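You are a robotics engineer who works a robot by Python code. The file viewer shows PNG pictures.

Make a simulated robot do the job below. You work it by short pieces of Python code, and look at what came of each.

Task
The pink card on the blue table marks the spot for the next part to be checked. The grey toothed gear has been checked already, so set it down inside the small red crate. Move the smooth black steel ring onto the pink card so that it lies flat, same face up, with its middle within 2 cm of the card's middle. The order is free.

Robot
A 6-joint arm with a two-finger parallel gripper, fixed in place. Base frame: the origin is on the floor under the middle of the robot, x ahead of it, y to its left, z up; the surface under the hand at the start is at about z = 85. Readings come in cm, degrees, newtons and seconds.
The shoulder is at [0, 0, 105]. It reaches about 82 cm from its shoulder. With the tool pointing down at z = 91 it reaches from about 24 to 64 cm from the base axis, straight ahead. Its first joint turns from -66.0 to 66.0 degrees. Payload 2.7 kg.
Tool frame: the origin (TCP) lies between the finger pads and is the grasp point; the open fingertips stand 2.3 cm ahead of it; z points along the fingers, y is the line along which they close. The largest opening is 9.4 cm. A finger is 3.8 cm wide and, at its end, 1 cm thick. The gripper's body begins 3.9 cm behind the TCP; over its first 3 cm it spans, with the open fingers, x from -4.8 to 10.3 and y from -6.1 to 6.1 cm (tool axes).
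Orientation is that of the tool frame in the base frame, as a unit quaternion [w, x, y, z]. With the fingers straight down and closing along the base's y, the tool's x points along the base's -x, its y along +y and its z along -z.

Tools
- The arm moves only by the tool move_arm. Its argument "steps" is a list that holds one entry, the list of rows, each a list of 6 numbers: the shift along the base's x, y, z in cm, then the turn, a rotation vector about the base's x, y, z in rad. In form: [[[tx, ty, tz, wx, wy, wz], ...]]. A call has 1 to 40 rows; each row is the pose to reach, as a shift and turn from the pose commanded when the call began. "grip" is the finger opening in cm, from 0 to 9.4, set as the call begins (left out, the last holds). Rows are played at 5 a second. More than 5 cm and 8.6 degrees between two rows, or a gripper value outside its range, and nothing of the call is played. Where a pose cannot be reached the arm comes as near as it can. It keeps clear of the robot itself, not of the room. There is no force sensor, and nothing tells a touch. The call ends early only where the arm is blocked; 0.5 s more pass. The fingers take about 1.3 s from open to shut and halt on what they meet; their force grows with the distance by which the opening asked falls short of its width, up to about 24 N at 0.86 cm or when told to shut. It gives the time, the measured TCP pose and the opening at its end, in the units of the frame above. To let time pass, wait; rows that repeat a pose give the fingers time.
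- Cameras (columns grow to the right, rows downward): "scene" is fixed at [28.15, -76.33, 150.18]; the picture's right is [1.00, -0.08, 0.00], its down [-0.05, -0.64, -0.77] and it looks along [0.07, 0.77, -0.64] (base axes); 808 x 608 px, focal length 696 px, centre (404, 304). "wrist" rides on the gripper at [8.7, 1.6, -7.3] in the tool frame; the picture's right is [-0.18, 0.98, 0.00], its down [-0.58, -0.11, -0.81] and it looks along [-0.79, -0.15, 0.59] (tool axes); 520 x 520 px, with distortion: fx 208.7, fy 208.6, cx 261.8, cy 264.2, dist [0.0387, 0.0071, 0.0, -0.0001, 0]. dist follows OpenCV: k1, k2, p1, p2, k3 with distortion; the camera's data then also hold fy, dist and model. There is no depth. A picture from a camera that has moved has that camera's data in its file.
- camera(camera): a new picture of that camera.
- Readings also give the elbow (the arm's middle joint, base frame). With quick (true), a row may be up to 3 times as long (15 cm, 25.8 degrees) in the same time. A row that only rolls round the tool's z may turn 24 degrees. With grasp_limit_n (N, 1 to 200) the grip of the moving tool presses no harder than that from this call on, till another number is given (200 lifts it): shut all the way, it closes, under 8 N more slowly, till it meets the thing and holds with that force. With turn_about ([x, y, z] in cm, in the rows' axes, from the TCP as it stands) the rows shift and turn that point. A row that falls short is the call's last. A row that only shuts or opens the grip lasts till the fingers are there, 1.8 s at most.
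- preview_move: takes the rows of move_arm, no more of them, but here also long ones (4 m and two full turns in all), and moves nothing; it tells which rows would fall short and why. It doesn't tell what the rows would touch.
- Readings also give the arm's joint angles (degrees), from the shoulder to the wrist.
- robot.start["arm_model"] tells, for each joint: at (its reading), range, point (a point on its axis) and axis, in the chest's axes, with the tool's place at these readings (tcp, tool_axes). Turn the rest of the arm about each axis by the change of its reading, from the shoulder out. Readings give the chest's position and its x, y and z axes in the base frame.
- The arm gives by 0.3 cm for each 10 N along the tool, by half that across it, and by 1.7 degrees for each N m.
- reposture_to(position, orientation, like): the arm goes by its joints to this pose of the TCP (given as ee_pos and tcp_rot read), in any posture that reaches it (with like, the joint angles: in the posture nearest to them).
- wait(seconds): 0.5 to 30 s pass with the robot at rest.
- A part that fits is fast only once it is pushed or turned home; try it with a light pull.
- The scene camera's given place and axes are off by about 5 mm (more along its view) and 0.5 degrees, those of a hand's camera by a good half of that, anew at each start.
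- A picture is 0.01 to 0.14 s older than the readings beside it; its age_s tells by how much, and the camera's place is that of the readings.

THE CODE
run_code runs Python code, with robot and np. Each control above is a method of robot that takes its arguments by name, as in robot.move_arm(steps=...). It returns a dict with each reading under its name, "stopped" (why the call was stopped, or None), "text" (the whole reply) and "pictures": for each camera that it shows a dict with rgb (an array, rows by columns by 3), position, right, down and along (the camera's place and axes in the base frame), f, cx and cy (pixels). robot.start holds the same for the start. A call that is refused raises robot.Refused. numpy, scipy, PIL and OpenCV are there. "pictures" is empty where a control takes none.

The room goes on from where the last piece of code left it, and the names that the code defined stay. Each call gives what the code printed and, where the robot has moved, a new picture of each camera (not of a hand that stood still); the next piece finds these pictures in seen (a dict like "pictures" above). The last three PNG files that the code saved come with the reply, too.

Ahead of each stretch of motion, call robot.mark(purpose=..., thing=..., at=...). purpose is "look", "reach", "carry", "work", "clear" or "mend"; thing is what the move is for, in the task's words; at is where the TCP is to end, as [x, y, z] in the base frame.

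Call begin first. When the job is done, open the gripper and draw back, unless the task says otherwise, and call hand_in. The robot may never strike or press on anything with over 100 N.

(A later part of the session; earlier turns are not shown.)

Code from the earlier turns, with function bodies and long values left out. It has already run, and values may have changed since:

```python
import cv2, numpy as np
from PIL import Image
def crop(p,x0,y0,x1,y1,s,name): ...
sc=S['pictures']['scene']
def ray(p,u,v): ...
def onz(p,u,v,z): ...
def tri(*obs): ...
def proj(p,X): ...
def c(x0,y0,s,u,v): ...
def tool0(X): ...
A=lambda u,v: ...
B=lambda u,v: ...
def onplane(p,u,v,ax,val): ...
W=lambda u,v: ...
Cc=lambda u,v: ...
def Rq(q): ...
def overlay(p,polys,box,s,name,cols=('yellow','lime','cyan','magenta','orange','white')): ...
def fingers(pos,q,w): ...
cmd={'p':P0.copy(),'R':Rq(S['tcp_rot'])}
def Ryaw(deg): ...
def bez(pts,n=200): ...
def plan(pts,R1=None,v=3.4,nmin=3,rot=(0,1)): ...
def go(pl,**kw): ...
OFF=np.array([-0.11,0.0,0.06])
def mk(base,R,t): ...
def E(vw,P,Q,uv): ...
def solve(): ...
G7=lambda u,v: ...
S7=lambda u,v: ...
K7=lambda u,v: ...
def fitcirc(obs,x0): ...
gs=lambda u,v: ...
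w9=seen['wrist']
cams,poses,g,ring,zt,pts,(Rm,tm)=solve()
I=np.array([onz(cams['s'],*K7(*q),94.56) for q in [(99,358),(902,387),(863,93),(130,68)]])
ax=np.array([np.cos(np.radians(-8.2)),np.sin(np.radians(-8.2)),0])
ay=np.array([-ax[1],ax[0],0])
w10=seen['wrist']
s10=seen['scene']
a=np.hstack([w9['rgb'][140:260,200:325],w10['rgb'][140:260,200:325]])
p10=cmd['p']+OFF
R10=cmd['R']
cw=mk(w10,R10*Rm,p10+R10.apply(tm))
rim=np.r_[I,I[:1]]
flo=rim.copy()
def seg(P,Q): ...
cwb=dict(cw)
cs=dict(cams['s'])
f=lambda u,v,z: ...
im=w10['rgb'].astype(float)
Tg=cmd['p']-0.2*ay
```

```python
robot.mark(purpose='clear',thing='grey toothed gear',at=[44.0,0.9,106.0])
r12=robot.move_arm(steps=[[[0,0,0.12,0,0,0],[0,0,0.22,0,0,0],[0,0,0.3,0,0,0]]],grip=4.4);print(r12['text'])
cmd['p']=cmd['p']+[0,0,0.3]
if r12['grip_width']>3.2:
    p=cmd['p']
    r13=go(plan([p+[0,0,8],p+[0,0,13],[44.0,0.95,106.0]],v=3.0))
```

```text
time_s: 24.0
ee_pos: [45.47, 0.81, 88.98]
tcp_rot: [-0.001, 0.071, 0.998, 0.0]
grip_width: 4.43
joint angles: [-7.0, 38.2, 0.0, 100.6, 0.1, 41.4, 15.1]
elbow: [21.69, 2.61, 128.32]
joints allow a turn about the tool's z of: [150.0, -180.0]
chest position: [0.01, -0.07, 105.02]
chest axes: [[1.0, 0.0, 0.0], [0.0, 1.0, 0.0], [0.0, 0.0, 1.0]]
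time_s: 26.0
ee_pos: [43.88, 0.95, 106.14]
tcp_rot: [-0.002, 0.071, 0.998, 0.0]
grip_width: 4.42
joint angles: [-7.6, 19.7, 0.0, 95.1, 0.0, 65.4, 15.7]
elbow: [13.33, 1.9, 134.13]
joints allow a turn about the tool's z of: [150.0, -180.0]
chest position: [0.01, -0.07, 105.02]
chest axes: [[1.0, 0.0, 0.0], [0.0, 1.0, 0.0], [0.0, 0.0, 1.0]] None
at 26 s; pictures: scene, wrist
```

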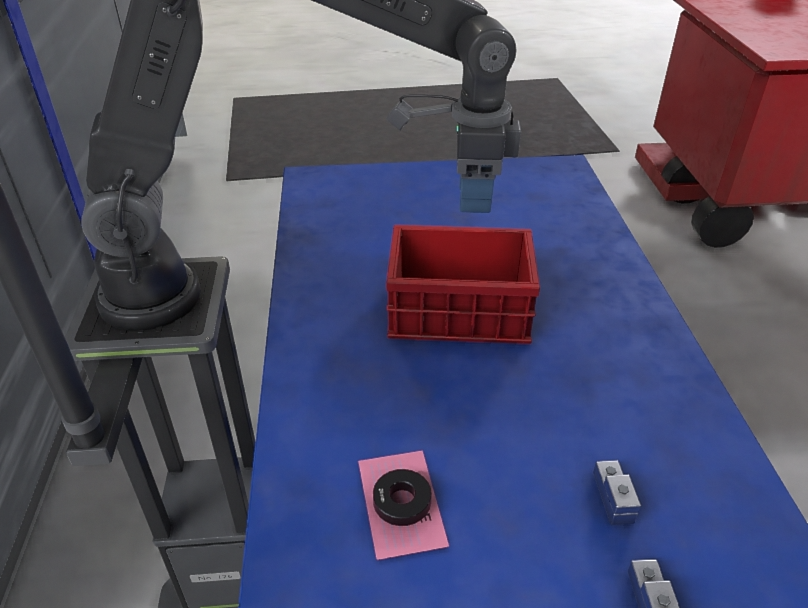

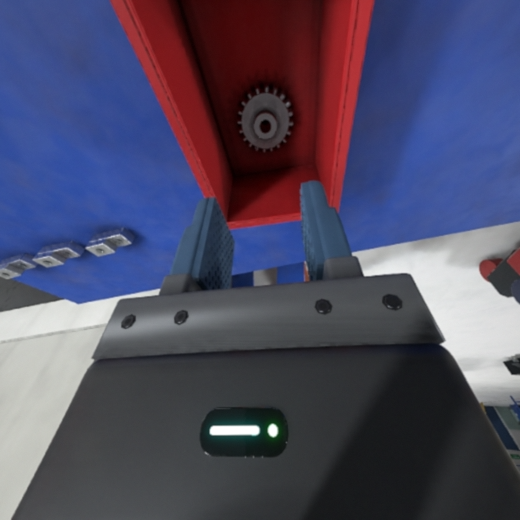

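```python
sf=seen['scene']
sub=sf['rgb'][460:535,365:440].astype(float)
dark=(sub.max(2)<75).astype(np.uint8)
n,lab,st,_=cv2.connectedComponentsWithStats(dark);m=(lab==1+np.argmax(st[1:,4])).astype(np.uint8)
cn=max(cv2.findContours(m,cv2.RETR_EXTERNAL,cv2.CHAIN_APPROX_NONE)[0],key=len);(u,v),_,_=cv2.fitEllipse(cn)
rc=onz(cams['s'],365+u,460+v,zt+0.7)
C=np.array([onz(cams['s'],*c(340,435,6,*q),zt) for q in [(108,156),(497,91),(657,667),(220,751)]]).mean(0)
print('ring',rc.round(2),'card',C.round(2),'offset',np.linalg.norm((rc-C)[:2]).round(2))
Image.fromarray(np.hstack([sc['rgb'][215:608,340:700],sf['rgb'][215:608,340:700]])).resize((1440,786),Image.BICUBIC).save('a.png')
crop(sf,340,435,470,575,6,'b.png')
```

```text
ring [ 31.98 -31.09  85.78] card [ 31.84 -31.03  85.08] offset 0.16
at 26 s; pictures: a.png, b.png
```

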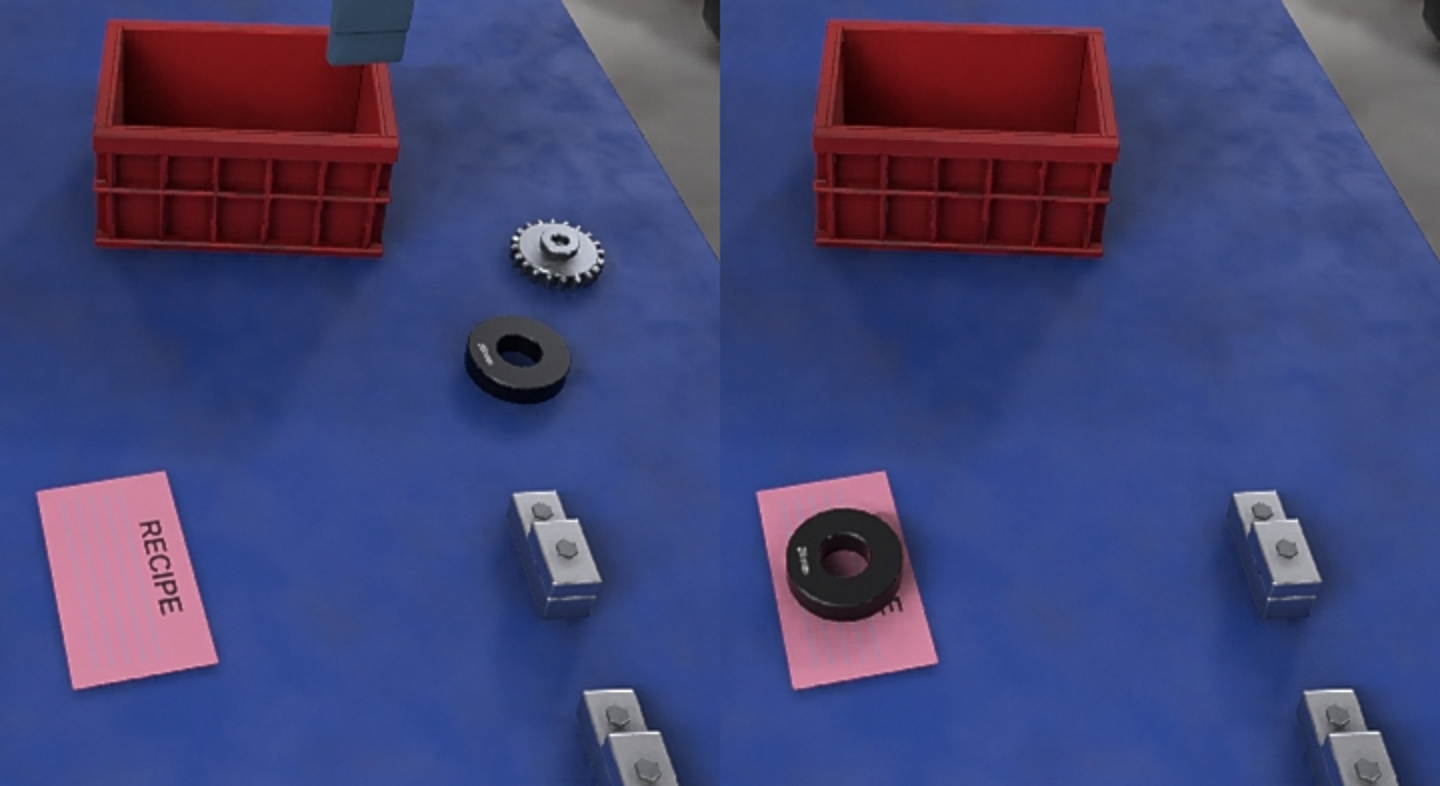

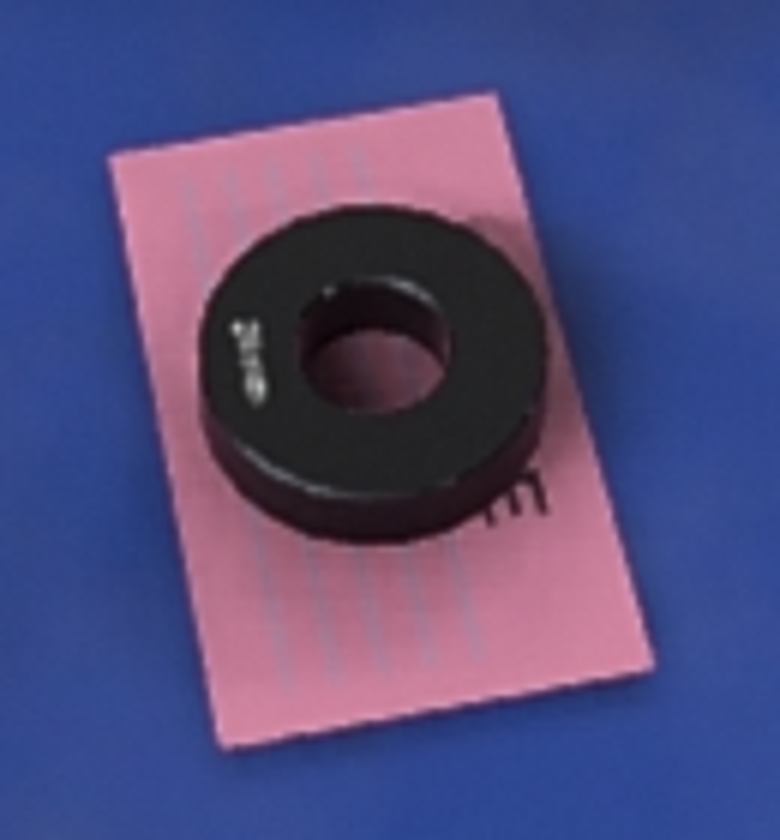

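Request:
hand_in()

```text
Handed in.
```

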